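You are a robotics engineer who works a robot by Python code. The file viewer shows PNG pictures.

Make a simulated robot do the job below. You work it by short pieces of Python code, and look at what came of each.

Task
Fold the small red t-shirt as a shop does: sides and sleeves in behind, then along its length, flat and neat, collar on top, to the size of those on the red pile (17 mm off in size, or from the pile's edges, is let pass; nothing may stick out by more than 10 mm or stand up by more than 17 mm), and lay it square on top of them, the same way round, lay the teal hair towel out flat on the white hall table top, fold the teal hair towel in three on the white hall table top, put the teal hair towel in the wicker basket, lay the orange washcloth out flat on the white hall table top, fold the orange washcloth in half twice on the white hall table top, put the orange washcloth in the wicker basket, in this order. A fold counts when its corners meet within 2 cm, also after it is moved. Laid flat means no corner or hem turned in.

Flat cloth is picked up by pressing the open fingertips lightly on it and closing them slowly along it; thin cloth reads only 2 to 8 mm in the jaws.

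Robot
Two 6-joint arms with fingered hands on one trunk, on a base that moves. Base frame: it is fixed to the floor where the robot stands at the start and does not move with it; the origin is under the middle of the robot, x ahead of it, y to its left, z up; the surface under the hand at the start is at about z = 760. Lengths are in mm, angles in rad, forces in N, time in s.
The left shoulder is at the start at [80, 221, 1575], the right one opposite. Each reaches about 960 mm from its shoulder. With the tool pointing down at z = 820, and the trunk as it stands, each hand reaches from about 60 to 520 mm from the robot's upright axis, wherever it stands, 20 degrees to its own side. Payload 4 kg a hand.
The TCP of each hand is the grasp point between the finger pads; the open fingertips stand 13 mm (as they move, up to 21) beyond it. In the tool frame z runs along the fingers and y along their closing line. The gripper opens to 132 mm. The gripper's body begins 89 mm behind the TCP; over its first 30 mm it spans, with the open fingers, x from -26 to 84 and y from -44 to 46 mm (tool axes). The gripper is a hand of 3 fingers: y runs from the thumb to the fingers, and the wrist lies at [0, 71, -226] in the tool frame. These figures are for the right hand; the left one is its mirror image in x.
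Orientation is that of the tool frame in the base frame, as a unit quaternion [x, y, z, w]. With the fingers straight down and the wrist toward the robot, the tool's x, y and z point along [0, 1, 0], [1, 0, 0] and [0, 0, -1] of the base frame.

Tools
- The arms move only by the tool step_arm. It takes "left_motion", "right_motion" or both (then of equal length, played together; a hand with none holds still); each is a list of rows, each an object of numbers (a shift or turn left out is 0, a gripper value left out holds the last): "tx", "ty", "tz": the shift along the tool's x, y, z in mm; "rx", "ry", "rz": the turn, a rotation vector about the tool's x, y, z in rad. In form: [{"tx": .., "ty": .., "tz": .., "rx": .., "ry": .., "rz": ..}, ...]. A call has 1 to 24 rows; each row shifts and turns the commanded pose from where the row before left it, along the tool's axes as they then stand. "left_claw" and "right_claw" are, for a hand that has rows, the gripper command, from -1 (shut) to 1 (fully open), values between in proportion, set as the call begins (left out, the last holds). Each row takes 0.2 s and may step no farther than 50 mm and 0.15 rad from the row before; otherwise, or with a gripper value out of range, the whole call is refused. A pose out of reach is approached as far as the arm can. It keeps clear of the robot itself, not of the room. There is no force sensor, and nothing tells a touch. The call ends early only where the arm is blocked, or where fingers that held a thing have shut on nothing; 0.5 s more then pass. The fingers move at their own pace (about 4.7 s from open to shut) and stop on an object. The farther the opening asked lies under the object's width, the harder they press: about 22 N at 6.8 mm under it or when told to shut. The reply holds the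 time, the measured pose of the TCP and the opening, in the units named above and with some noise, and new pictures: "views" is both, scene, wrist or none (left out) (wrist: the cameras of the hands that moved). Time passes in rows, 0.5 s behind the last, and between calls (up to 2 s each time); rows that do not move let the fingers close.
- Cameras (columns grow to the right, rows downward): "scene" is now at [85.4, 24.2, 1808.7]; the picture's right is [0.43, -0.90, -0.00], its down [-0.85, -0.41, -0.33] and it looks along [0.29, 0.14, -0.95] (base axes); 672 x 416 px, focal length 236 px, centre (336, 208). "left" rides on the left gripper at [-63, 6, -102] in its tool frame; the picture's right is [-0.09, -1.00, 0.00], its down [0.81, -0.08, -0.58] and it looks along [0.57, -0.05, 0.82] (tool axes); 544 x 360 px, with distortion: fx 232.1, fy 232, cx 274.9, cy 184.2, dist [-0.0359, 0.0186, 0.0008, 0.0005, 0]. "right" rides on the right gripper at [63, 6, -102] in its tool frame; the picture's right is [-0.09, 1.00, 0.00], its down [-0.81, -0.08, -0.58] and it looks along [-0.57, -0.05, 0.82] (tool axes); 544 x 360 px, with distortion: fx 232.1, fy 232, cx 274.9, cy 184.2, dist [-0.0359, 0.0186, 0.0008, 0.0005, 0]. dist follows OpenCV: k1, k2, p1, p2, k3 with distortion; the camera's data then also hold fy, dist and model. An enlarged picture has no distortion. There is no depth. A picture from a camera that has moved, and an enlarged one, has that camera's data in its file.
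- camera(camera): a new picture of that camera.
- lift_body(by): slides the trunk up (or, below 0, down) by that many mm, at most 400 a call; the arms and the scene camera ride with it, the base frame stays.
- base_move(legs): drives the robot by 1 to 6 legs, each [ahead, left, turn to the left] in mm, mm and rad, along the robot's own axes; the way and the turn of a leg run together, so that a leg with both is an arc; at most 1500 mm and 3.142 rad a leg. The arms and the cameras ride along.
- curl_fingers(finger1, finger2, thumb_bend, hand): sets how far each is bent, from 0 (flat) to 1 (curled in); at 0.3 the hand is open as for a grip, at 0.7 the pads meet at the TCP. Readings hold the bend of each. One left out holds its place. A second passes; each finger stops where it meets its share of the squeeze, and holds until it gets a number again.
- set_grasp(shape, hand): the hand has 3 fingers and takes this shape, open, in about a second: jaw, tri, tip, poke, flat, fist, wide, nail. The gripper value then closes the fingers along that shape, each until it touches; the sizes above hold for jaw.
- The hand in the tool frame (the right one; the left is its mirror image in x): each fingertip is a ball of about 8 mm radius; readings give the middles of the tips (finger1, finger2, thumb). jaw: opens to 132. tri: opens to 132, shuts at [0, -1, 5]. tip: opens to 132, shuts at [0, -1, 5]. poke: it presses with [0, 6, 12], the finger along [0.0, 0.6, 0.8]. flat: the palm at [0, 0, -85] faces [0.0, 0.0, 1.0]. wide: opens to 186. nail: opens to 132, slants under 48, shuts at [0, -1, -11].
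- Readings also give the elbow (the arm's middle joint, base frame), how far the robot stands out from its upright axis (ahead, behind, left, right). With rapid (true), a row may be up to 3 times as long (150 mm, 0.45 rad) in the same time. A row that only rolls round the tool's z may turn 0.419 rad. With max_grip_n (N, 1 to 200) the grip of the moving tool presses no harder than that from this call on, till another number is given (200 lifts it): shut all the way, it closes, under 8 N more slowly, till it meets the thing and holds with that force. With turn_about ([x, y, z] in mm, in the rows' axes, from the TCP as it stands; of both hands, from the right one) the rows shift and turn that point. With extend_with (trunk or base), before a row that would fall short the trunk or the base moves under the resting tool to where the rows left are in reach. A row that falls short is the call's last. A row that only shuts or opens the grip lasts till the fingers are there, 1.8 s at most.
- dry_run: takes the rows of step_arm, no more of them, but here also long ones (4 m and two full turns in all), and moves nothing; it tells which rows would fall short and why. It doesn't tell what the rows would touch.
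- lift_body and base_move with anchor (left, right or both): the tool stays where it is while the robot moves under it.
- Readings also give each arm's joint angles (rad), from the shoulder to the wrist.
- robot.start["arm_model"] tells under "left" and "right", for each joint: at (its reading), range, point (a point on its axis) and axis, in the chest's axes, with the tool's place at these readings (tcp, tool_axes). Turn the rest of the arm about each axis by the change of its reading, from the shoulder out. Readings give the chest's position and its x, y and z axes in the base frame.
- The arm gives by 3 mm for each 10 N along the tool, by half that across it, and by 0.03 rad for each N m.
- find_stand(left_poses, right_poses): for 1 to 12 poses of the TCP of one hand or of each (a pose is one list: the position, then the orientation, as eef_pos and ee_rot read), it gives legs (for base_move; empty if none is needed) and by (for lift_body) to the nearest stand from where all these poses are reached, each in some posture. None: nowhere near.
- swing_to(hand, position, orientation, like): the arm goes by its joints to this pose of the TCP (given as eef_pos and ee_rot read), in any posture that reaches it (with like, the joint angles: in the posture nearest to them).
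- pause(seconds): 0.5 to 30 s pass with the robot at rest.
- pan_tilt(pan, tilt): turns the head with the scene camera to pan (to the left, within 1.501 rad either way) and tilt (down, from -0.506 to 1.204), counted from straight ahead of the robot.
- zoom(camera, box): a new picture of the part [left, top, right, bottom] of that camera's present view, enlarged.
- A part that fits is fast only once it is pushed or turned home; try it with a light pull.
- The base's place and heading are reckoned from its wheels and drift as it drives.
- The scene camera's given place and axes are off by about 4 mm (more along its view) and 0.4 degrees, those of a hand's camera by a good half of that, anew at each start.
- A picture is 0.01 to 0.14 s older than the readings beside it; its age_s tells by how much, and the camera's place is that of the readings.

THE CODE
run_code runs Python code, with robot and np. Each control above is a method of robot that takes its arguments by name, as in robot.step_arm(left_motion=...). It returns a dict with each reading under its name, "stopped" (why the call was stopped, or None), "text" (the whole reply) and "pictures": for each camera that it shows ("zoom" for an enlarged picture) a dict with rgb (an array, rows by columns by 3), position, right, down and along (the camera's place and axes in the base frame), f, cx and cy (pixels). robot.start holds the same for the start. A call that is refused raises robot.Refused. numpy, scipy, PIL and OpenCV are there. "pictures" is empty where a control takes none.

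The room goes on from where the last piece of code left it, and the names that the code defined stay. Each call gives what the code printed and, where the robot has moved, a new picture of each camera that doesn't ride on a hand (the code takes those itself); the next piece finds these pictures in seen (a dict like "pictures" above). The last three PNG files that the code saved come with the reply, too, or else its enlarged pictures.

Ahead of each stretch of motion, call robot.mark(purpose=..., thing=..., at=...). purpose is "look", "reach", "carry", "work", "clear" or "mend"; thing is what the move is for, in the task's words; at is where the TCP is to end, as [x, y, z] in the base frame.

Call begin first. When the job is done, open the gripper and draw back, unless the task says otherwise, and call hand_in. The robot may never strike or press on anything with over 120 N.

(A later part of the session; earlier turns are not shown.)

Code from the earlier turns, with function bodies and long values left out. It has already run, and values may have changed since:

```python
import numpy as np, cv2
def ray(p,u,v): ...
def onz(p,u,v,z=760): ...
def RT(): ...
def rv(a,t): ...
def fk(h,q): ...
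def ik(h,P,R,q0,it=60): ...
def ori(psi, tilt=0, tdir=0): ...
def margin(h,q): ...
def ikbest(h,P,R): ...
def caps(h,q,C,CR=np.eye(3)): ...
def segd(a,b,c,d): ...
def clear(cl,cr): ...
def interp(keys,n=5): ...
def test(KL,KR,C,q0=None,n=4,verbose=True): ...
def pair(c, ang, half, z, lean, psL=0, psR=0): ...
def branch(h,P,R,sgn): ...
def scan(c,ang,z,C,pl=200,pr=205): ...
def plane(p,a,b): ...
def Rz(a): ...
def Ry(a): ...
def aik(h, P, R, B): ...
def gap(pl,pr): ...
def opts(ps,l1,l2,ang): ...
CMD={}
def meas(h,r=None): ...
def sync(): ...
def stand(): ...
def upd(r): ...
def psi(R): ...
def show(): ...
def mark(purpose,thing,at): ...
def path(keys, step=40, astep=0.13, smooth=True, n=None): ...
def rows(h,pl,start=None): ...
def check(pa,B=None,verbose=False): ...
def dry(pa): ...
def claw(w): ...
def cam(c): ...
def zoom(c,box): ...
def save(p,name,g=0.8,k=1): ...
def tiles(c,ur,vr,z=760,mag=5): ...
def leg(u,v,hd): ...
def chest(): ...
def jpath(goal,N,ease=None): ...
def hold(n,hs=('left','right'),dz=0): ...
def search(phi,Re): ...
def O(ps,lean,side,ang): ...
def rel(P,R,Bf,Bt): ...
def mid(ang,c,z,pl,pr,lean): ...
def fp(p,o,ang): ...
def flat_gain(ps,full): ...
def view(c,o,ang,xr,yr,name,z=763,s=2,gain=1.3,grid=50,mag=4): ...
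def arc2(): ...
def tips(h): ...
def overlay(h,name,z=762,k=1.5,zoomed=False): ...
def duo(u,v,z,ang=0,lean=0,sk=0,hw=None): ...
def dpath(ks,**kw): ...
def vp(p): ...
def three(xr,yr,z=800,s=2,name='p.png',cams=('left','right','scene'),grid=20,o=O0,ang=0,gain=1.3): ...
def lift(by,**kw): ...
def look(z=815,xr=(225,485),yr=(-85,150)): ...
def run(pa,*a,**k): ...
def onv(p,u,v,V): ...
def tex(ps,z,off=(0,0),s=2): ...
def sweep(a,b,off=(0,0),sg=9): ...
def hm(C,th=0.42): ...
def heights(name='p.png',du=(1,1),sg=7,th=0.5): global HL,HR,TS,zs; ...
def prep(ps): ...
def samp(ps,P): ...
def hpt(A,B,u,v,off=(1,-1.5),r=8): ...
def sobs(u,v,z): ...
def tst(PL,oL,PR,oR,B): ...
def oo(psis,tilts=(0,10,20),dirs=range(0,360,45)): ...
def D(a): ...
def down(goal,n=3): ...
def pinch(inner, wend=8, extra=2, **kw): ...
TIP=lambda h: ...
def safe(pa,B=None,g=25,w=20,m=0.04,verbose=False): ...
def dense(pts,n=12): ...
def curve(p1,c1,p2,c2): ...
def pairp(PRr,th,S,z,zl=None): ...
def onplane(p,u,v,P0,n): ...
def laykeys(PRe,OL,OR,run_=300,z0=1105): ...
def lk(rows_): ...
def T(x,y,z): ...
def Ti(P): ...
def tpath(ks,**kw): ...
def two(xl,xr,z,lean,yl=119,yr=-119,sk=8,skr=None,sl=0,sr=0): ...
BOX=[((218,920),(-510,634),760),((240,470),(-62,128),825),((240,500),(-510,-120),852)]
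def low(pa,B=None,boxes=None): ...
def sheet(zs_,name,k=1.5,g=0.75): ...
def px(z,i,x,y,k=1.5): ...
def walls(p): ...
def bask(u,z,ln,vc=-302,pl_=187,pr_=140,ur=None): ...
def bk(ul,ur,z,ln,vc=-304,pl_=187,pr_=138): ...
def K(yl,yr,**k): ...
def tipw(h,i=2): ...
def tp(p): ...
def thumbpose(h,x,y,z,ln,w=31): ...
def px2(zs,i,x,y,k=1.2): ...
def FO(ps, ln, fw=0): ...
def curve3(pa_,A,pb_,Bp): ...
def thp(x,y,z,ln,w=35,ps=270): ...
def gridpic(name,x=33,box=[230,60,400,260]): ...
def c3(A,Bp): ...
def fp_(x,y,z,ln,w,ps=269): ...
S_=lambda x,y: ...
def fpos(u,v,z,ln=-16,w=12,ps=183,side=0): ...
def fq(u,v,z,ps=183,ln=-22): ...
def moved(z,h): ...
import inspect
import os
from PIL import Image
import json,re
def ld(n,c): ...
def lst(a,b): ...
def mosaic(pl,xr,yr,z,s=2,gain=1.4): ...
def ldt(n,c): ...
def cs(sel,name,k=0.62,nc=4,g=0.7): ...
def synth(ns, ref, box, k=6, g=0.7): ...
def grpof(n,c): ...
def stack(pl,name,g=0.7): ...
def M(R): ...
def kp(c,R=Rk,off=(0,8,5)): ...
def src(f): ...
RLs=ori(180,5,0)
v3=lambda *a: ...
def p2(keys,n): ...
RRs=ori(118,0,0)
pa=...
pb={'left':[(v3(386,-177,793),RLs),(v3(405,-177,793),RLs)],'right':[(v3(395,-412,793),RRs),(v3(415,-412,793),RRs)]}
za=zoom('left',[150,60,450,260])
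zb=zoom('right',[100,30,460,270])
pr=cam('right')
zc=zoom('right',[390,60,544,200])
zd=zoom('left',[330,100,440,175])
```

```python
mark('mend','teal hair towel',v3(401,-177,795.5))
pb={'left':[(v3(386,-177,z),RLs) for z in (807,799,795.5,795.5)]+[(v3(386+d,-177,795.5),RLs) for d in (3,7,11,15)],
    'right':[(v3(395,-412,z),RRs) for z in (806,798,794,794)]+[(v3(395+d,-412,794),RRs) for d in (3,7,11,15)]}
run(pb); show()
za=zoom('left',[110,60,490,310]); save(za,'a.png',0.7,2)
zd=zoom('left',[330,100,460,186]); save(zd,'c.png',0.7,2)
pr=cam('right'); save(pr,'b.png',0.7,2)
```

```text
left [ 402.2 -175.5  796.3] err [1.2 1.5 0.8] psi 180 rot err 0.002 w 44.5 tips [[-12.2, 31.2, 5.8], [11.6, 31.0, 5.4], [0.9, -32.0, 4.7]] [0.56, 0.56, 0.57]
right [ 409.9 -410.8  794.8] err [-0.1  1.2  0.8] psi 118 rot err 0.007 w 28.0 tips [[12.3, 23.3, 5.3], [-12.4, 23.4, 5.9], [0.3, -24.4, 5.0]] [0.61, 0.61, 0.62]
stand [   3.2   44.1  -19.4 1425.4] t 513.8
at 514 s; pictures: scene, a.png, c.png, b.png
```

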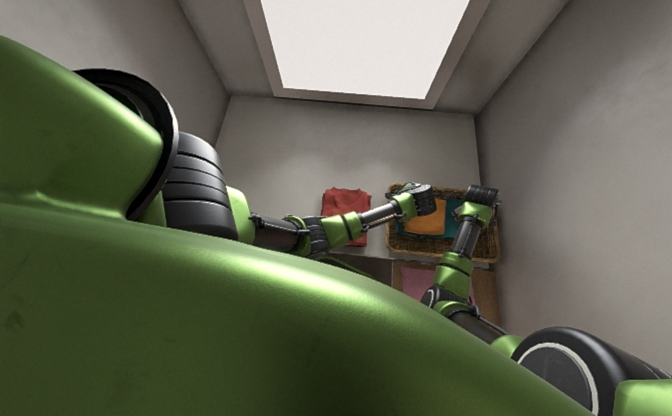

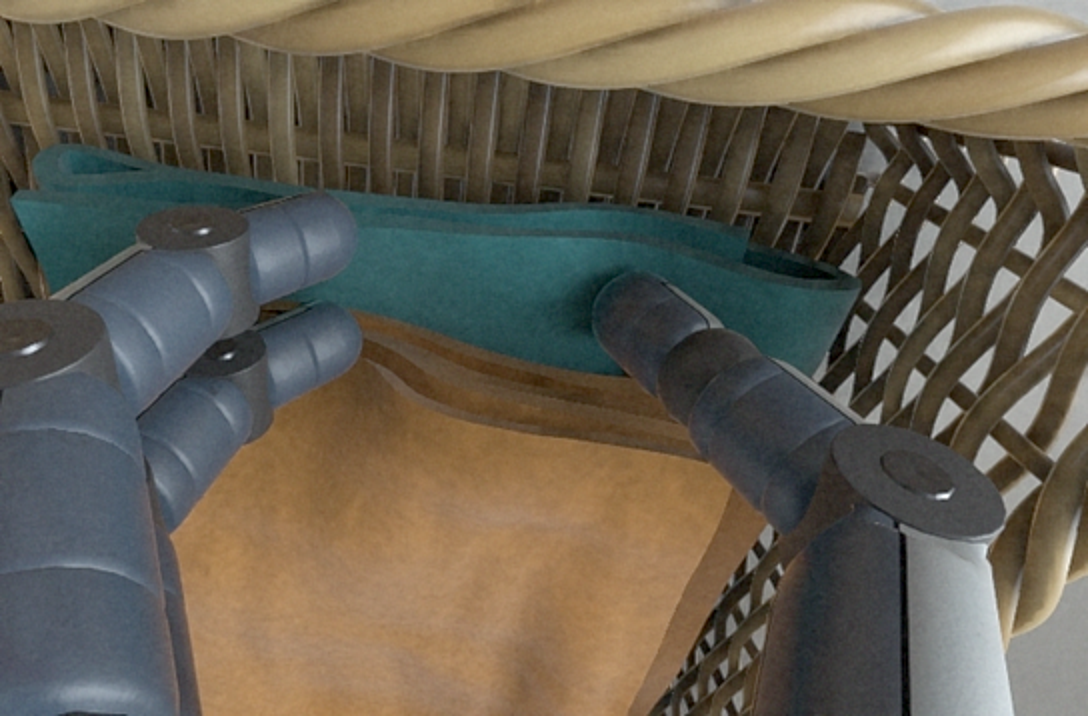

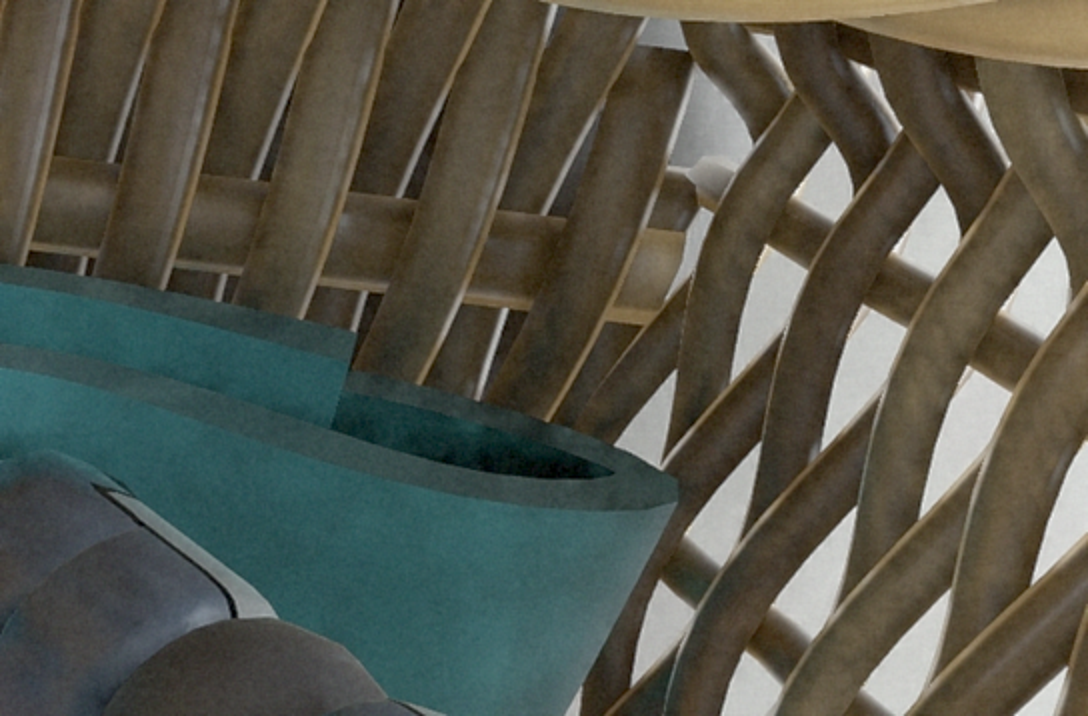

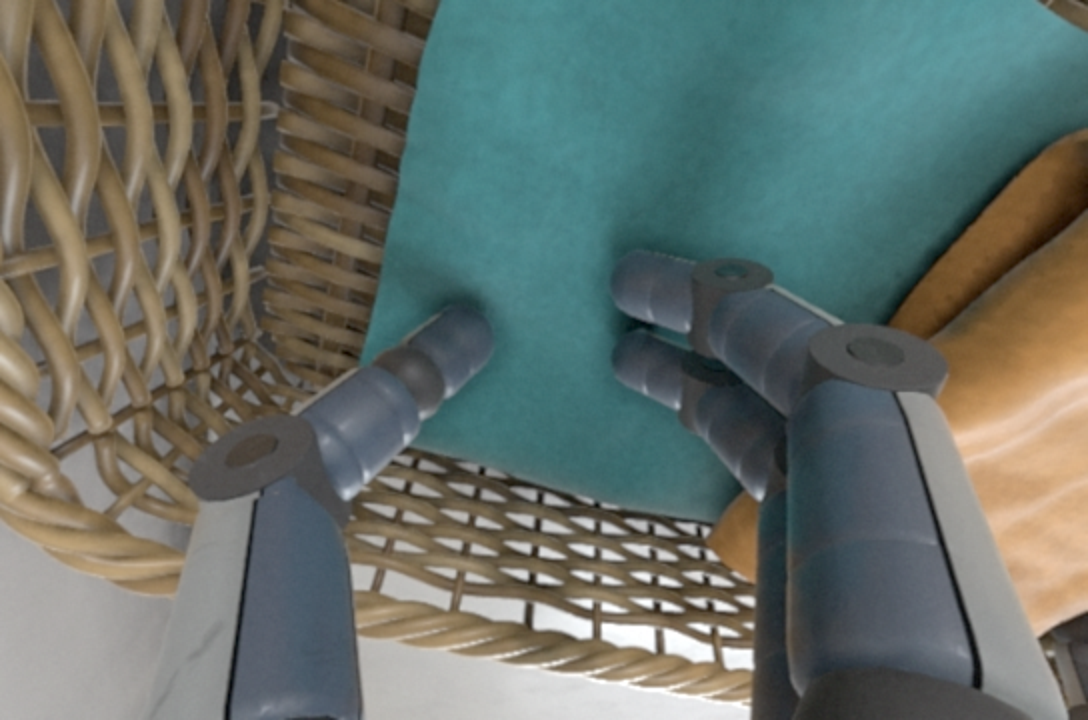

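```python
print(zd['position'])
for z in (779,781,783): print('inner',z,onz(zd,353/2,345/2,z))
for z in (781,784,787,790): print('apex mid',z,onz(zd,645/2,482/2,z),'outer',onz(zd,678/2,490/2,z))
print('near mid',onz(za,42/2,168/2,781),'top',onz(za,12/2,196/2,791))
print('floor mark',onz(zd,705/2,178/2,768))
zp=ldt(max(int(f.split('_')[0]) for f in os.listdir('pics') if f.endswith('zoom.json') and abs(json.load(open('pics/'+f))['position'][2]-919.9)<0.5),'zoom')
print(zp['position'],'floor mark before',onz(zp,905/2,125/2,768),'inner',onz(zp,361/2,280/2,780.7),'apex',onz(zp,660/2,378/2,780.7))
```

```text
[ 405.4 -112.4  898. ]
inner 779 [ 451.6 -159.5  779. ]
inner 781 [ 450.8 -158.7  781. ]
inner 783 [ 450. -158.  783.]
apex mid 781 [ 472.3 -165.7  781. ] outer [ 474.6 -166.   781. ]
apex mid 784 [ 470.6 -164.3  784. ] outer [ 472.8 -164.6  784. ]
apex mid 787 [ 468.9 -162.9  787. ] outer [ 471.  -163.2  787. ]
apex mid 790 [ 467.1 -161.6  790. ] outer [ 469.2 -161.8  790. ]
near mid [ 315.  -162.9  781. ] top [ 315.3 -164.7  791. ]
floor mark [ 474.4 -149.4  768. ]
[ 390.2 -112.6  919.9] floor mark before [ 474.8 -149.6  768. ] inner [ 438.9 -160.   780.7] apex [ 459.9 -164.1  780.7]
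at 514 s; pictures: none, as the robot has not moved
```

```python
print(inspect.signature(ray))
def onx(pic,h,u,v,x):
    P,R=meas(h); d=pic['along']+(u-pic['cx'])/pic['f']*pic['right']+(v-pic['cy'])/pic['f']*pic['down']
    o=R.T@(pic['position']-P); dd=R.T@d; t=(x-o[0])/dd[0]; q=o+t*dd
    return np.round(q,1),np.round(P+R@q,1)
for x in (-9,-11): print(onx(za,'left',918/2,478/2,x),onx(za,'left',1003/2,520/2,x))
for pt in [(985,500),(1045,395),(1080,300)]: print('rim',onz(za,pt[0]/2,pt[1]/2,845))
print([np.round(onz(pr,x/2,y/2,845)) for x,y in [(370,590),(550,630),(720,672)]])
```

```text
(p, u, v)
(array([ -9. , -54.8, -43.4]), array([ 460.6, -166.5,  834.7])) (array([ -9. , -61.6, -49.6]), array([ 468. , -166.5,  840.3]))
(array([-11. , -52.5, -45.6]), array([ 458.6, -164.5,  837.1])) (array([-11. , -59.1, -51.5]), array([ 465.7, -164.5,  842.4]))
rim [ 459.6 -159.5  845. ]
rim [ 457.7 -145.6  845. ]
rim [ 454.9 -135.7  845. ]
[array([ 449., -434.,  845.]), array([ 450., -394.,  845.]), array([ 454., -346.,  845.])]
at 514 s; pictures: none, as the robot has not moved
```

```python
mark('mend','teal hair towel',v3(410,-177,795))
pb={'left':[(v3(401+d,-177,795.3),ori(180,l,0)) for d,l in ((2,2),(4.5,-1),(7,-2),(9,-2))],
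    'right':[(v3(410+d,-412,794),RRs) for d in (2.5,5,8,10)]}
run(pb); show()
za=zoom('left',[110,60,490,310]); save(za,'a.png',0.7,2)
zd=zoom('left',[320,90,450,176]); save(zd,'c.png',0.7,2)
pr=cam('right'); save(pr,'b.png',0.7,2)
```

```text
left [ 411.5 -176.2  797. ] err [1.5 0.8 1.7] psi 180 rot err 0.007 w 46.5 tips [[-12.2, 31.2, 5.8], [11.6, 31.0, 5.4], [-0.7, -31.9, 4.1]] [0.56, 0.56, 0.56]
right [ 420.  -410.8  795. ] err [-0.   1.2  1. ] psi 118 rot err 0.005 w 29.1 tips [[12.3, 23.3, 5.3], [-12.4, 23.4, 5.9], [0.2, -24.5, 3.4]] [0.61, 0.61, 0.61]
stand [   3.2   44.1  -19.4 1425.4] t 515.5
at 516 s; pictures: scene, a.png, c.png, b.png
```

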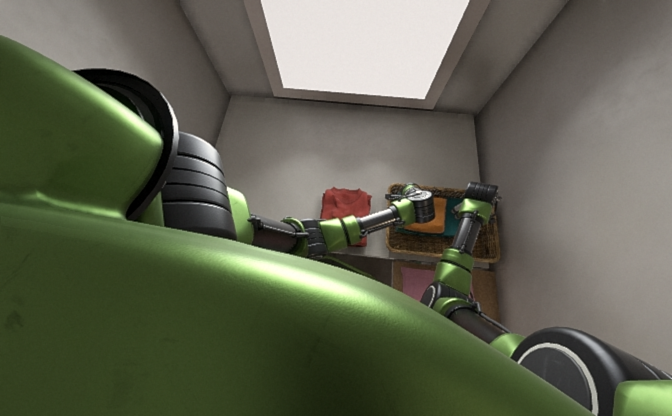

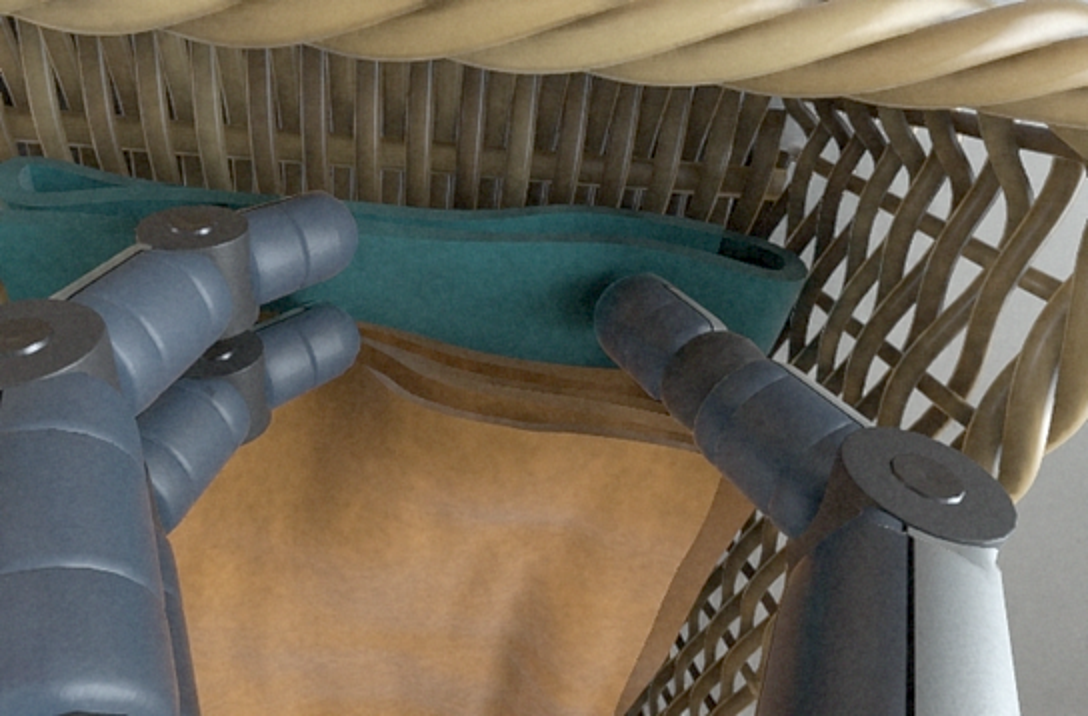

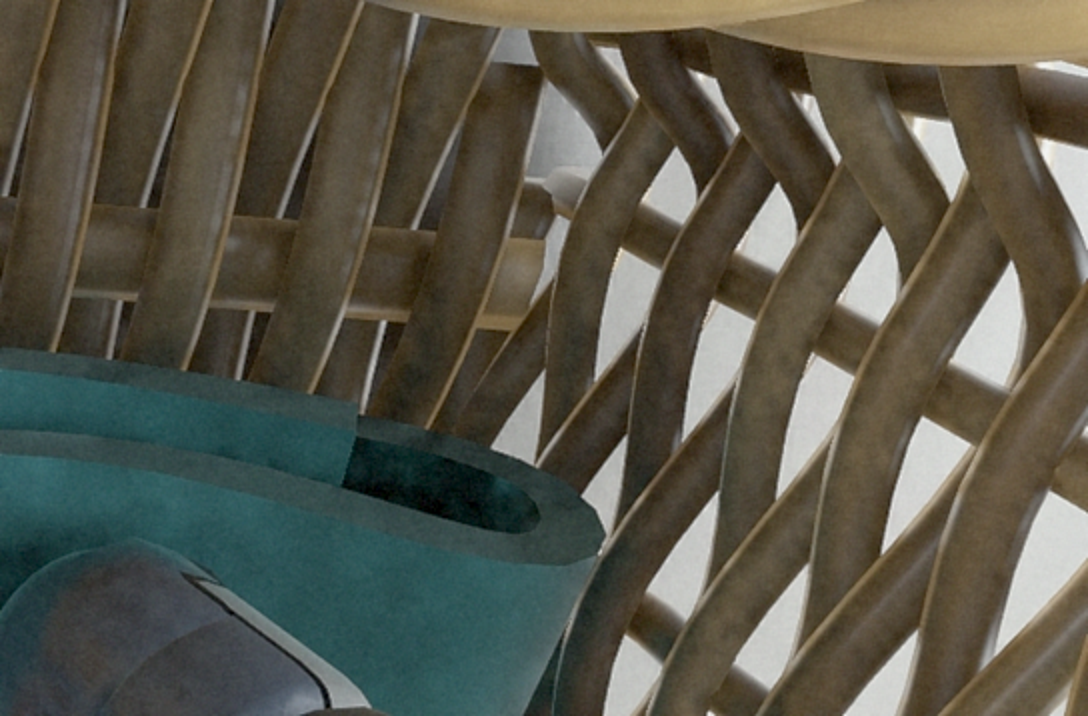

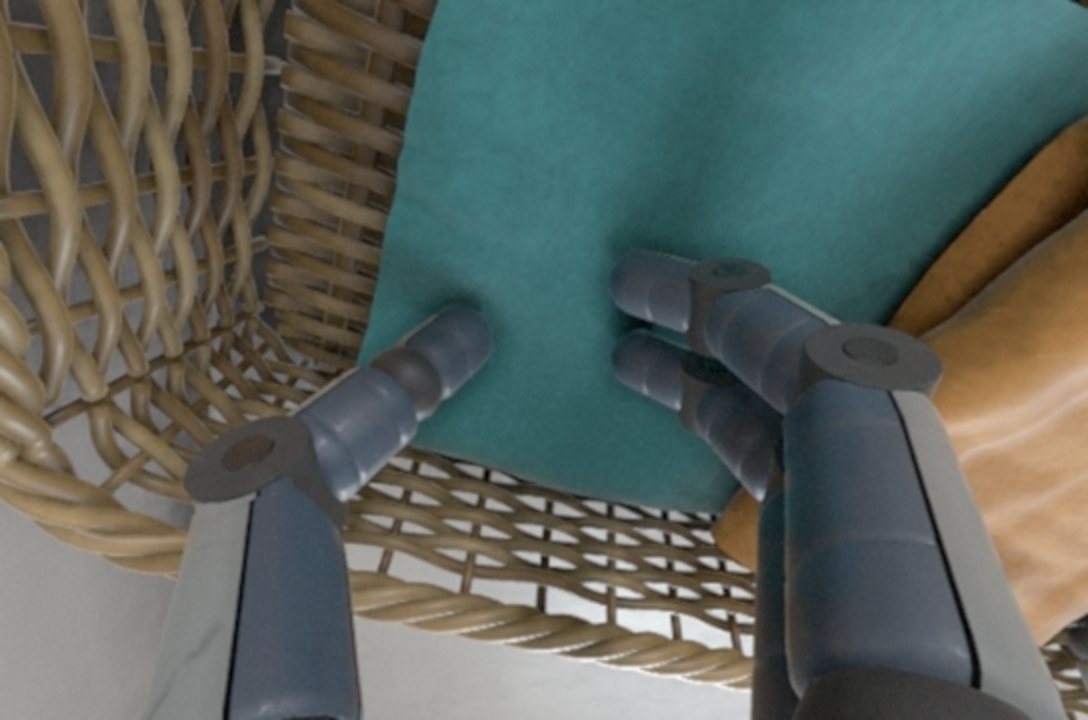

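```python
print(zd['position'])
for z in (779,781,783): print('inner',z,onz(zd,357/2,413/2,z))
for z in (781,784,787,790): print('apex mid',z,onz(zd,570/2,525/2,z),'outer',onz(zd,602/2,540/2,z))
print('floor mark',onz(zd,565/2,185/2,768))
for z in (783,787,791): print(z,[np.round(onz(pr,x/2,y/2,z),1) for x,y in [(420,447),(560,485),(715,513)]])
ze=zoom('right',[150,170,390,330]); save(ze,'a.png',0.7,2)
view('scene',np.array([0,0.]),0,(220,520),(-520,-100),'top1.png',z=790,s=3,grid=20)
```

```text
[ 402.9 -113.   898. ]
inner 779 [ 460.3 -162.6  779. ]
inner 781 [ 459.3 -161.7  781. ]
inner 783 [ 458.3 -160.9  783. ]
apex mid 781 [ 477.  -168.9  781. ] outer [ 479.7 -169.9  781. ]
apex mid 784 [ 475.1 -167.5  784. ] outer [ 477.7 -168.4  784. ]
apex mid 787 [ 473.2 -166.   787. ] outer [ 475.8 -167.   787. ]
apex mid 790 [ 471.3 -164.6  790. ] outer [ 473.8 -165.5  790. ]
floor mark [ 474.9 -149.3  768. ]
783 [array([ 481.1, -432.6,  783. ]), array([ 480.2, -381.4,  783. ]), array([ 472.1, -320.2,  783. ])]
787 [array([ 476.9, -432.7,  787. ]), array([ 476. , -383.3,  787. ]), array([ 468.2, -324.3,  787. ])]
791 [array([ 472.7, -432.8,  791. ]), array([ 471.8, -385.2,  791. ]), array([ 464.3, -328.3,  791. ])]
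at 516 s; pictures: a.png, top1.png
```

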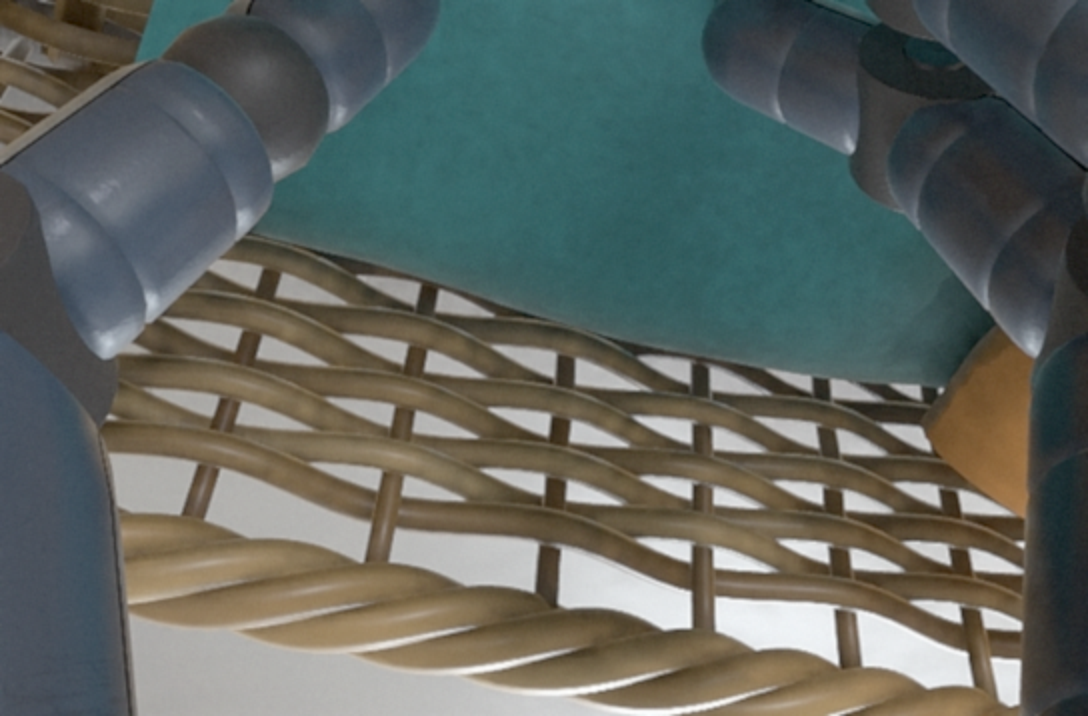

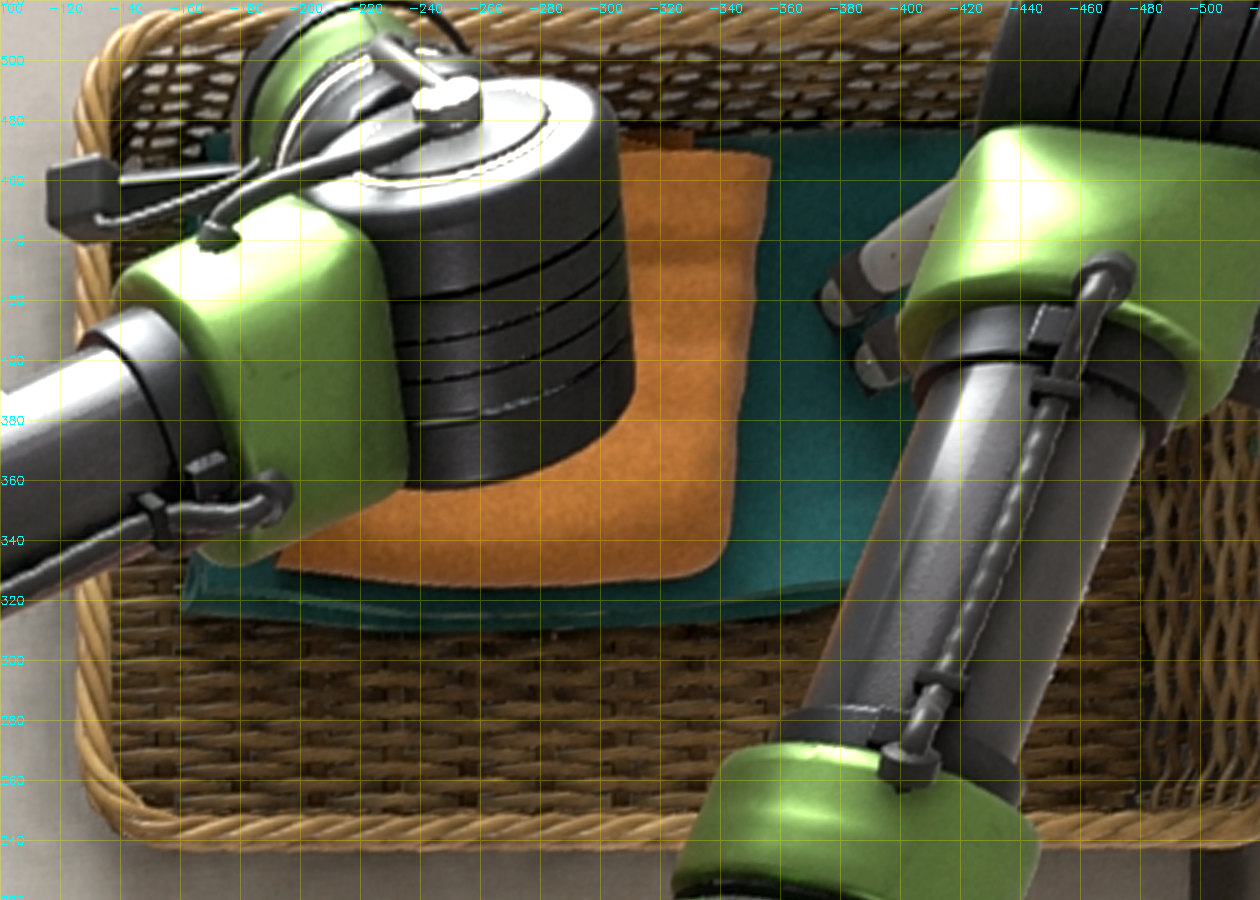

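```python
mark('mend','teal hair towel',v3(425,-412,794))
PLc,RLc=CMD['left']
pb={'left':[(PLc,RLc)]*2+[(PLc+[0,0,3],RLc),(PLc+[-1,0,14],RLc)],
    'right':[(v3(423,-412,794),RRs),(v3(425,-412,794),RRs),(v3(425,-412,797),RRs),(v3(424,-412,808),RRs)]}
pk={'left':[(v3(400,-177,832),RLc),(v3(385,-178,850),ori(180,0,0))],'right':[(v3(412,-410,850),RRs),(v3(370,-405,900),RRs),(v3(280,-395,925),RRs),(v3(190,-380,930),RRs)]}
sv={h:CMD[h] for h in CMD}
for h in pb: CMD[h]=pb[h][-1]
pc=p2(pk,9)
for h in sv: CMD[h]=sv[h]
_=safe({h:pb[h]+pc[h] for h in pb}); low(pc)
run({h:pb[h]+pc[h] for h in pb}); show()
za=zoom('left',[150,60,450,260]); save(za,'a.png',0.7,2)
zd=zoom('left',[335,95,445,168]); save(zd,'c.png',0.7,2)
pr=cam('right'); save(pr,'b.png',0.7,2)
```

```text
rows 13 margin L 0.56@12 R 0.17@12 gap 41@3 wall 59@0 jump 0.04 0.13
clear of table, pile, basket [100, 83, 8, 126, 259, 34]
Traceback (most recent call last):
  File "code300", line 11, in <module>
    run({h:pb[h]+pc[h] for h in pb}); show()
    ~~~^^^^^^^^^^^^^^^^^^^^^^^^^^^^^
  File "code77", line 4, in run
    if not _run2(pa,*a,**k): show();raise RuntimeError('run ended short')
           ~~~~~^^^^^^^^^^^
  File "code43", line 7, in run
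    if 'every row is in reach' not in t and not force: raise RuntimeError(t[:600])
                                                       ^^^^^^^^^^^^^^^^^^^^^^^^^^^
RuntimeError: right hand would fall short: row 13 (row 13: the arm would meet the robot's body; short by 21.0 mm and 0.0 rad; the last pose is in reach with the trunk moved by 150.0 mm; with extend_with the robot looks for a place from which the rows are in reach)
left fingertips at the last pose, as now bent (base frame): [[375.0, -111.0, 845.0], [379.0, -134.0, 845.0], [439.0, -113.0, 846.0]]
right fingertips at the last pose, as now bent (base frame): [[220.0, -335.0, 925.0], [240.0, -321.0, 924.0], [258.0, -367.0, 926.0]]
at 516 s; pictures: scene
```

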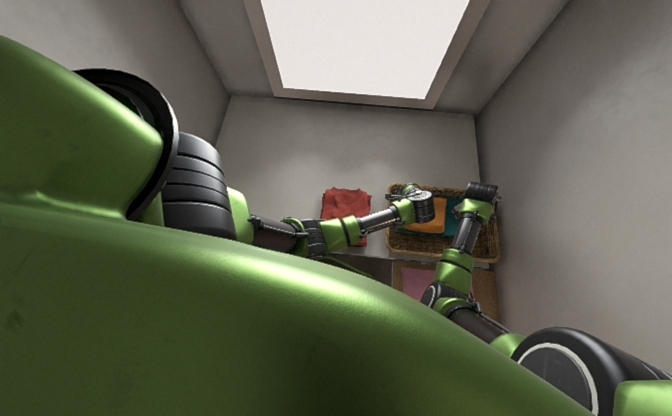

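```python
pk={'left':[(v3(400,-177,832),RLc),(v3(385,-178,850),ori(180,0,0))],'right':[(v3(412,-410,850),RRs),(v3(370,-403,890),RRs),(v3(260,-360,903),RRs),(v3(135,-305,880),ori(120))]}
for h in pb: CMD[h]=pb[h][-1]
pc=p2(pk,10)
for h in sv: CMD[h]=sv[h]
_=safe({h:pb[h]+pc[h] for h in pb}); low(pc)
_=check({'left':[(v3(335,-265,803),ori(180)),(v3(315,-265,815),ori(180)),(v3(440,-265,950),ori(180))],'right':[pc['right'][-1]]*3})
run({h:pb[h]+pc[h] for h in pb}); show()
za=zoom('left',[150,60,450,260]); save(za,'a.png',0.7,2)
zd=zoom('left',[335,95,445,168]); save(zd,'c.png',0.7,2)
pr=cam('right'); save(pr,'b.png',0.7,2)
```

```text
rows 14 margin L 0.56@13 R 0.18@13 gap 41@3 wall 59@0 jump 0.04 0.14
clear of table, pile, basket [100, 83, 8, 129, 259, 37]
rows 3 margin L 0.45@2 R 0.18@0 gap 25@1 wall 164@0 jump 0.38 0.00
left [ 386.9 -176.4  850. ] err [1.9 1.6 0. ] psi 180 rot err 0.004 w 46.5 tips [[-12.2, 31.2, 5.8], [11.6, 31.0, 5.4], [-0.7, -31.9, 4.1]] [0.56, 0.56, 0.56]
right [ 135.2 -303.9  880.9] err [0.2 1.1 0.9] psi 120 rot err 0.000 w 29.1 tips [[12.3, 23.3, 5.3], [-11.2, 23.5, 4.6], [0.5, -23.7, 4.1]] [0.61, 0.61, 0.62]
stand [   3.3   44.1  -19.4 1425.4] t 519.1
at 519 s; pictures: scene, a.png, c.png, b.png
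```

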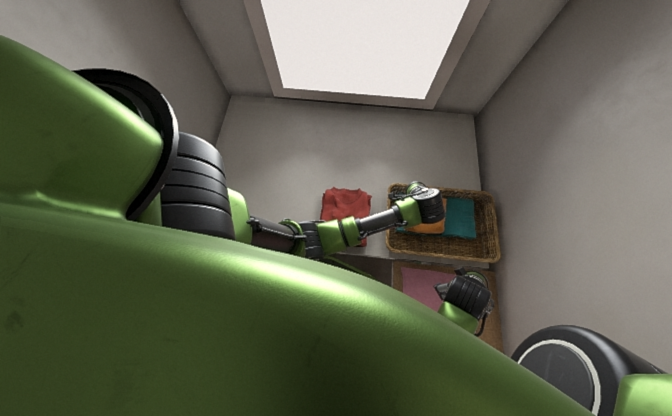

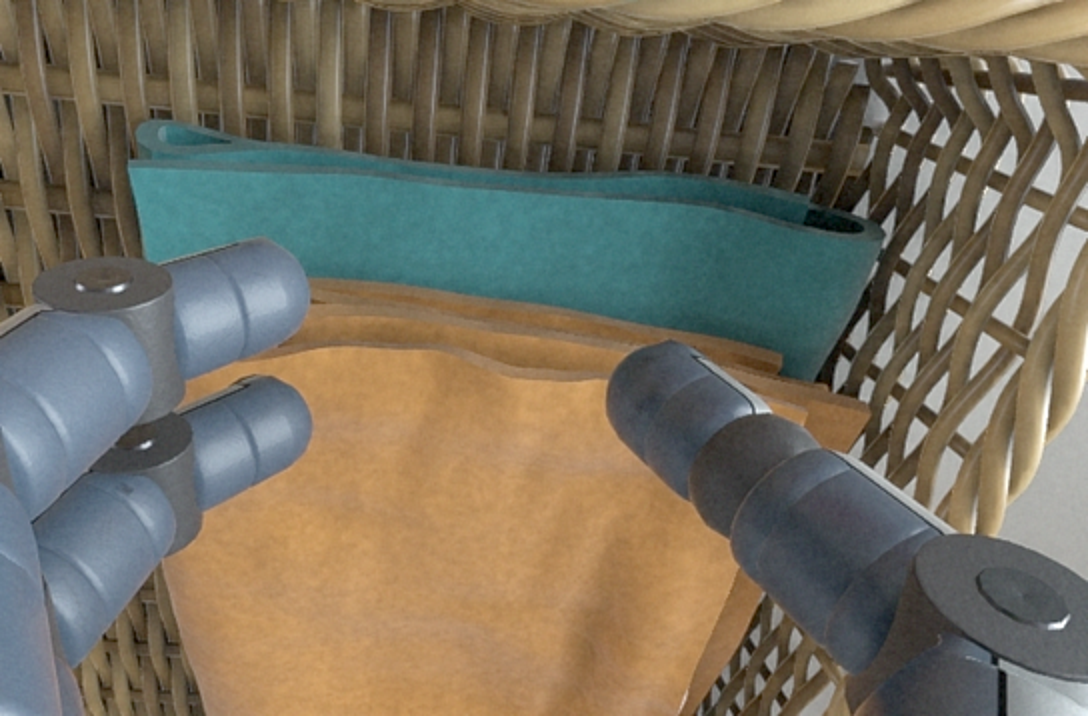

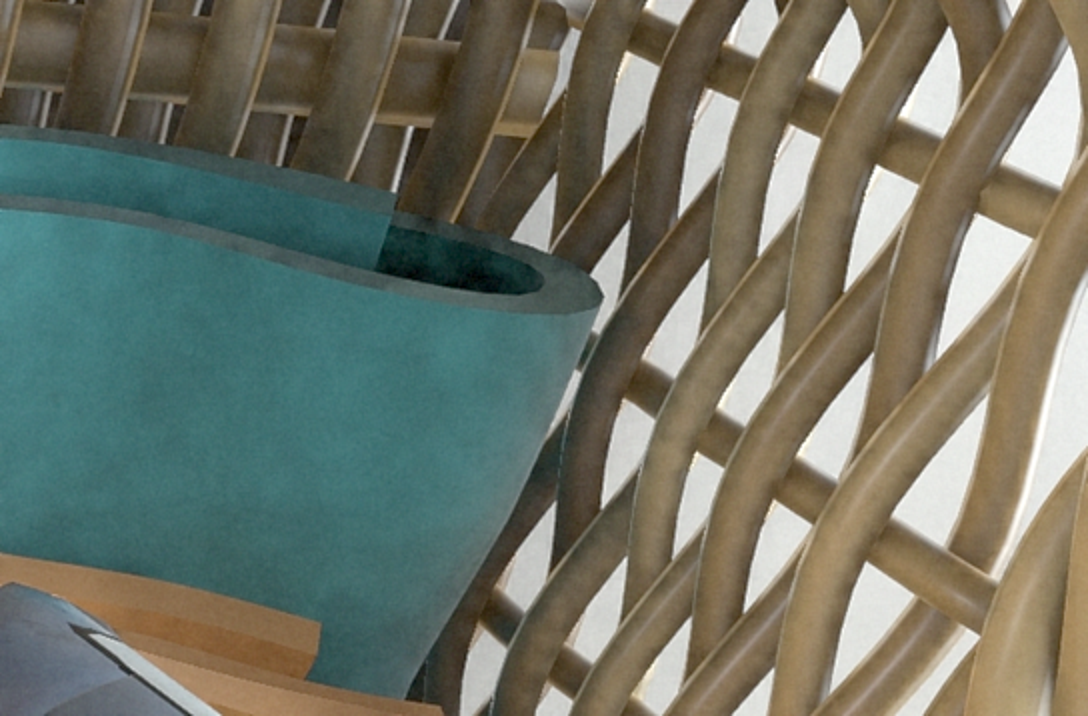

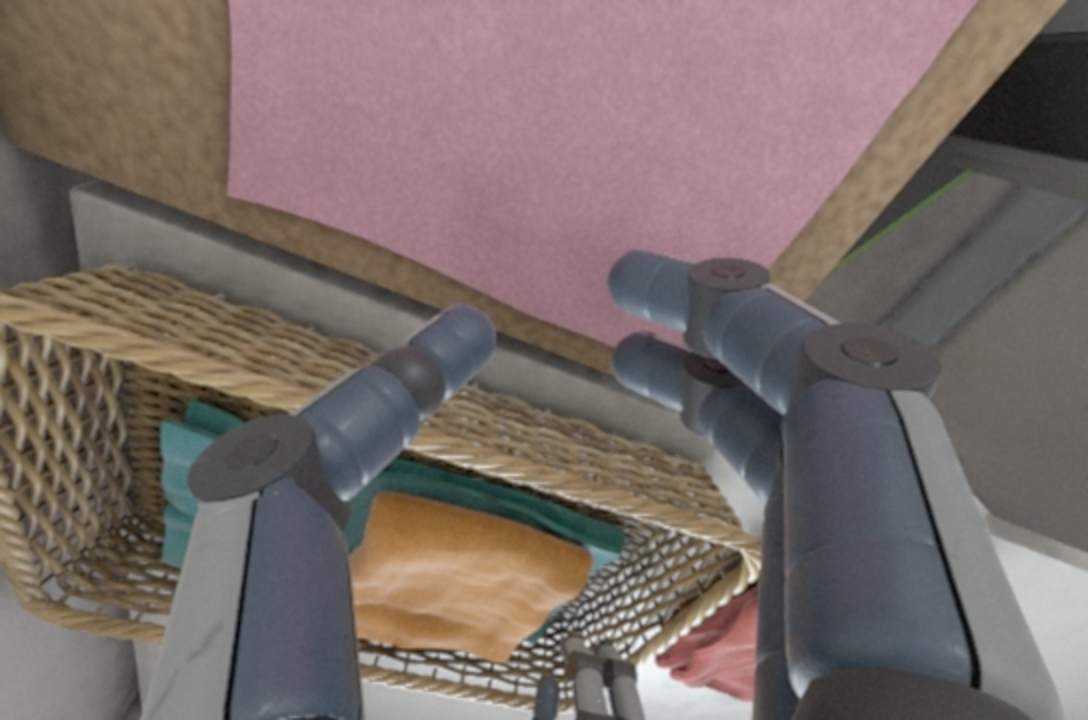

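```python
print('inner',onz(zd,392/2,203/2,781),'apex',[np.round(onz(zd,572/2,285/2,z),1) for z in (785,788)])
print('near mid',onz(za,146/2,136/2,781),'top',onz(za,129/2,162/2,791))
zr1=zoom('right',[165,215,325,340]); save(zr1,'a.png',0.7,2)
zr2=zoom('right',[60,185,160,290]); save(zr2,'b.png',0.7,2)
view('scene',np.array([0,0.]),0,(260,500),(-500,-140),'top1.png',z=795,s=3.5,grid=20)
```

```text
inner [ 459.9 -163.1  781. ] apex [array([ 474. , -166.9,  785. ]), array([ 472.3, -165.9,  788. ])]
near mid [ 322.8 -162.5  781. ] top [ 322.4 -164.8  791. ]
at 519 s; pictures: a.png, b.png, top1.png
```

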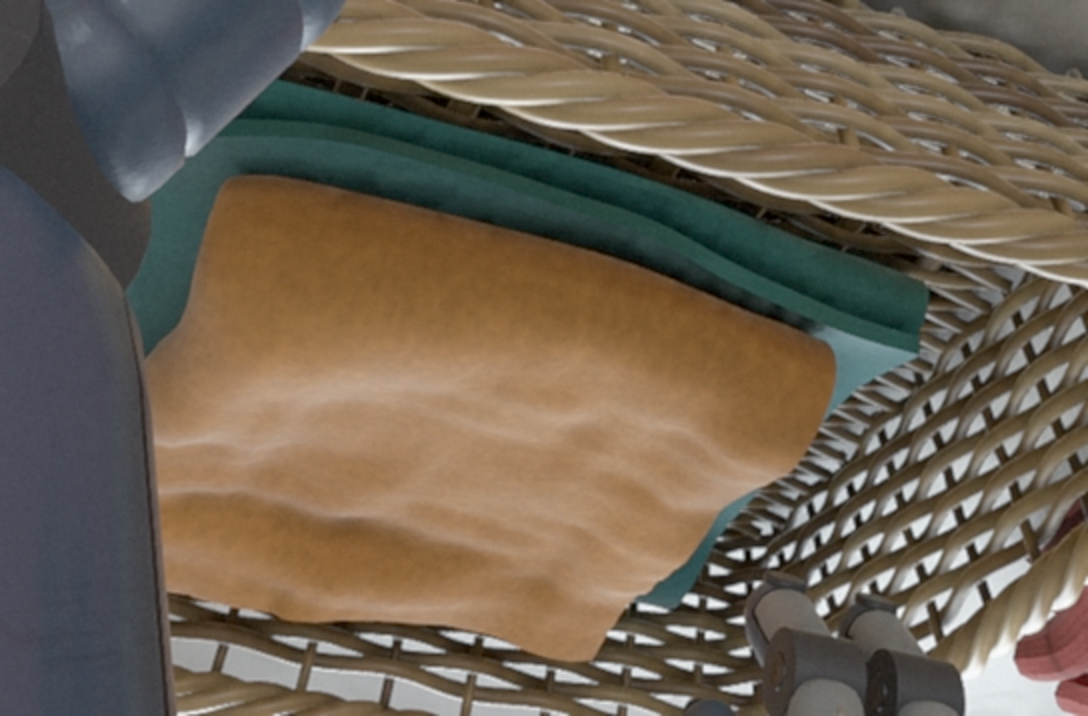

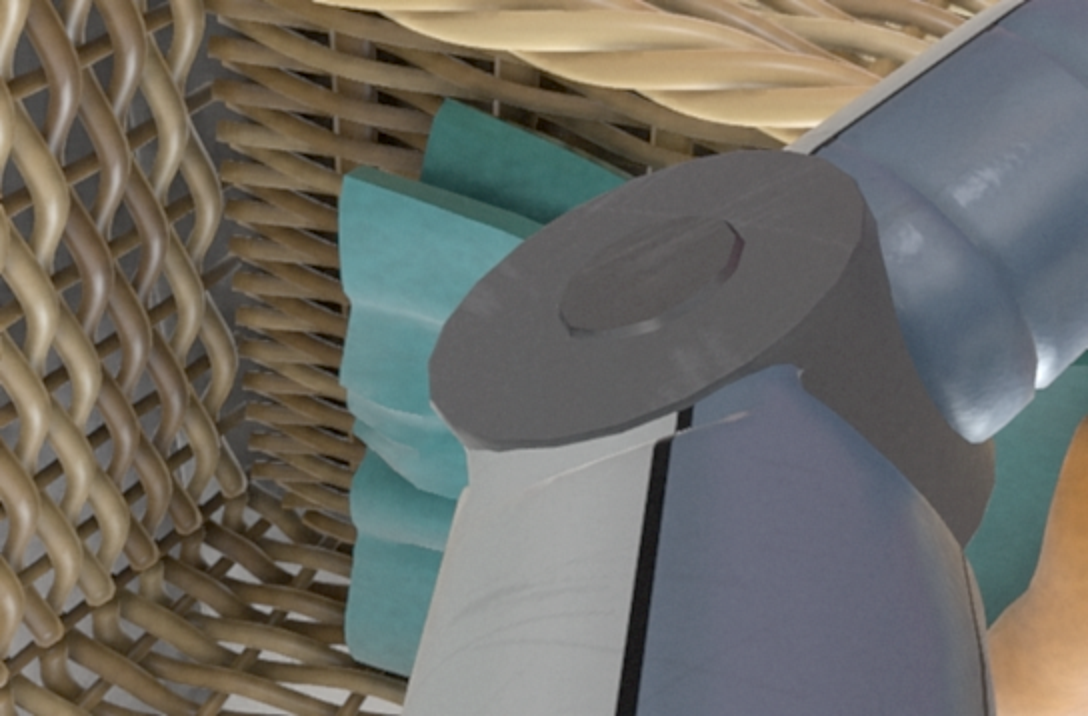

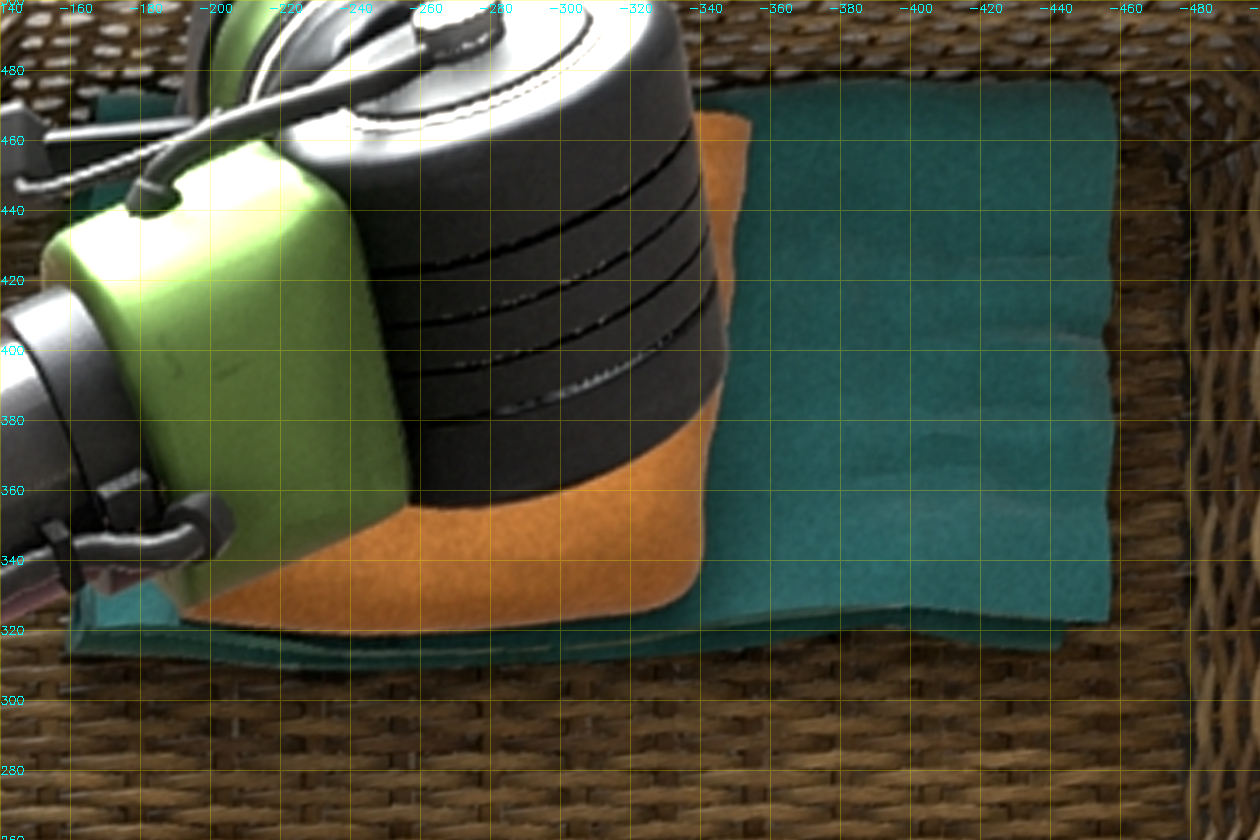

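```python
S=cam('scene'); Cs=S['position']; print(Cs,zr1['position'])
def s2(u,v,z,z0=795):  # point seen at (u,v) in the z0 top view, if it lies at height z
    k=(Cs[2]-z)/(Cs[2]-z0); return Cs[:2]+(np.array([u,v])-Cs[:2])*k
for z in (786,790,794,798):
    print('hem',z,[np.round(onz(zr1,x/2,y/2,z)[:2]) for x,y in [(380,152),(520,190),(640,232),(760,290)]],np.round(s2(314,-250,z)))
for z in (800,806,812,818):
    print('loop low sil',z,[np.round(onz(zr1,x/2,y/2,z)[:2]) for x,y in [(380,197),(520,230),(640,265)]],np.round(s2(319.5,-250,z)))
for z in (812,818,824):
    print('loop top',z,[np.round(onz(zr1,x/2,y/2,z)[:2]) for x,y in [(340,385),(480,395),(640,420)]])
zw=zoom('left',[200,130,430,300]); save(zw,'a.png',0.7,2)
```

```text
[  83.2   37.6 1659.5] [  77.6 -330.3  982. ]
hem 786 [array([ 314., -304.]), array([ 313., -272.]), array([ 315., -241.]), array([ 324., -206.])] [ 316. -253.]
hem 790 [array([ 309., -305.]), array([ 308., -273.]), array([ 311., -243.]), array([ 319., -208.])] [ 315. -252.]
hem 794 [array([ 304., -305.]), array([ 303., -274.]), array([ 306., -245.]), array([ 314., -211.])] [ 314. -250.]
hem 798 [array([ 299., -306.]), array([ 299., -275.]), array([ 301., -246.]), array([ 309., -213.])] [ 313. -249.]
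loop low sil 800 [array([ 311., -302.]), array([ 309., -271.]), array([ 309., -243.])] [ 318. -248.]
loop low sil 806 [array([ 303., -303.]), array([ 301., -273.]), array([ 301., -246.])] [ 316. -246.]
loop low sil 812 [array([ 295., -304.]), array([ 293., -275.]), array([ 294., -249.])] [ 315. -244.]
loop low sil 818 [array([ 288., -305.]), array([ 286., -277.]), array([ 286., -252.])] [ 313. -242.]
loop top 812 [array([ 362., -294.]), array([ 353., -264.]), array([ 347., -226.])]
loop top 818 [array([ 352., -295.]), array([ 343., -266.]), array([ 338., -230.])]
loop top 824 [array([ 342., -296.]), array([ 333., -268.]), array([ 328., -234.])]
at 519 s; pictures: a.png
```

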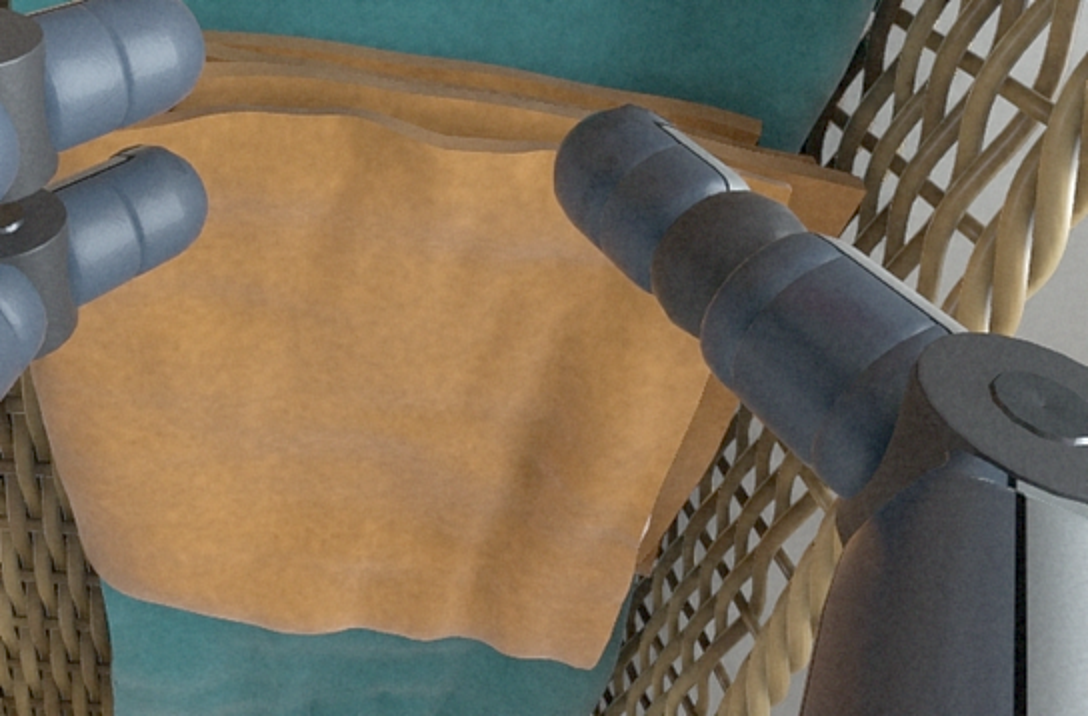

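```python
fs=os.listdir('pics')
s1=synth(grpof(3183,'left'),(3183,'left'),(230,60,400,250),3.7)
s2_=synth(grpof(3224,'left'),(3224,'left'),(250,90,420,280),3.7)
Image.fromarray((255*(np.hstack([s1['rgb'],s2_['rgb']])/255.)**0.7).astype(np.uint8)).save('a.png')
cs([(3218,'zoom'),(3257,'zoom'),(3201,'zoom'),(3202,'zoom')],'b.png',k=1.25,nc=2)
s3=synth(grpof(3139,'left'),(3139,'left'),(220,10,400,290),2.6)
s4=synth(grpof(3151,'left'),(3151,'left'),(220,10,400,290),2.6)
s5=synth(grpof(3075,'left'),(3075,'left'),(220,10,380,290),2.6)
Image.fromarray((255*(np.hstack([s5['rgb'],s3['rgb'],s4['rgb']])/255.)**0.7).astype(np.uint8)).save('c.png')
```

```text
at 519 s; pictures: a.png, b.png, c.png
```

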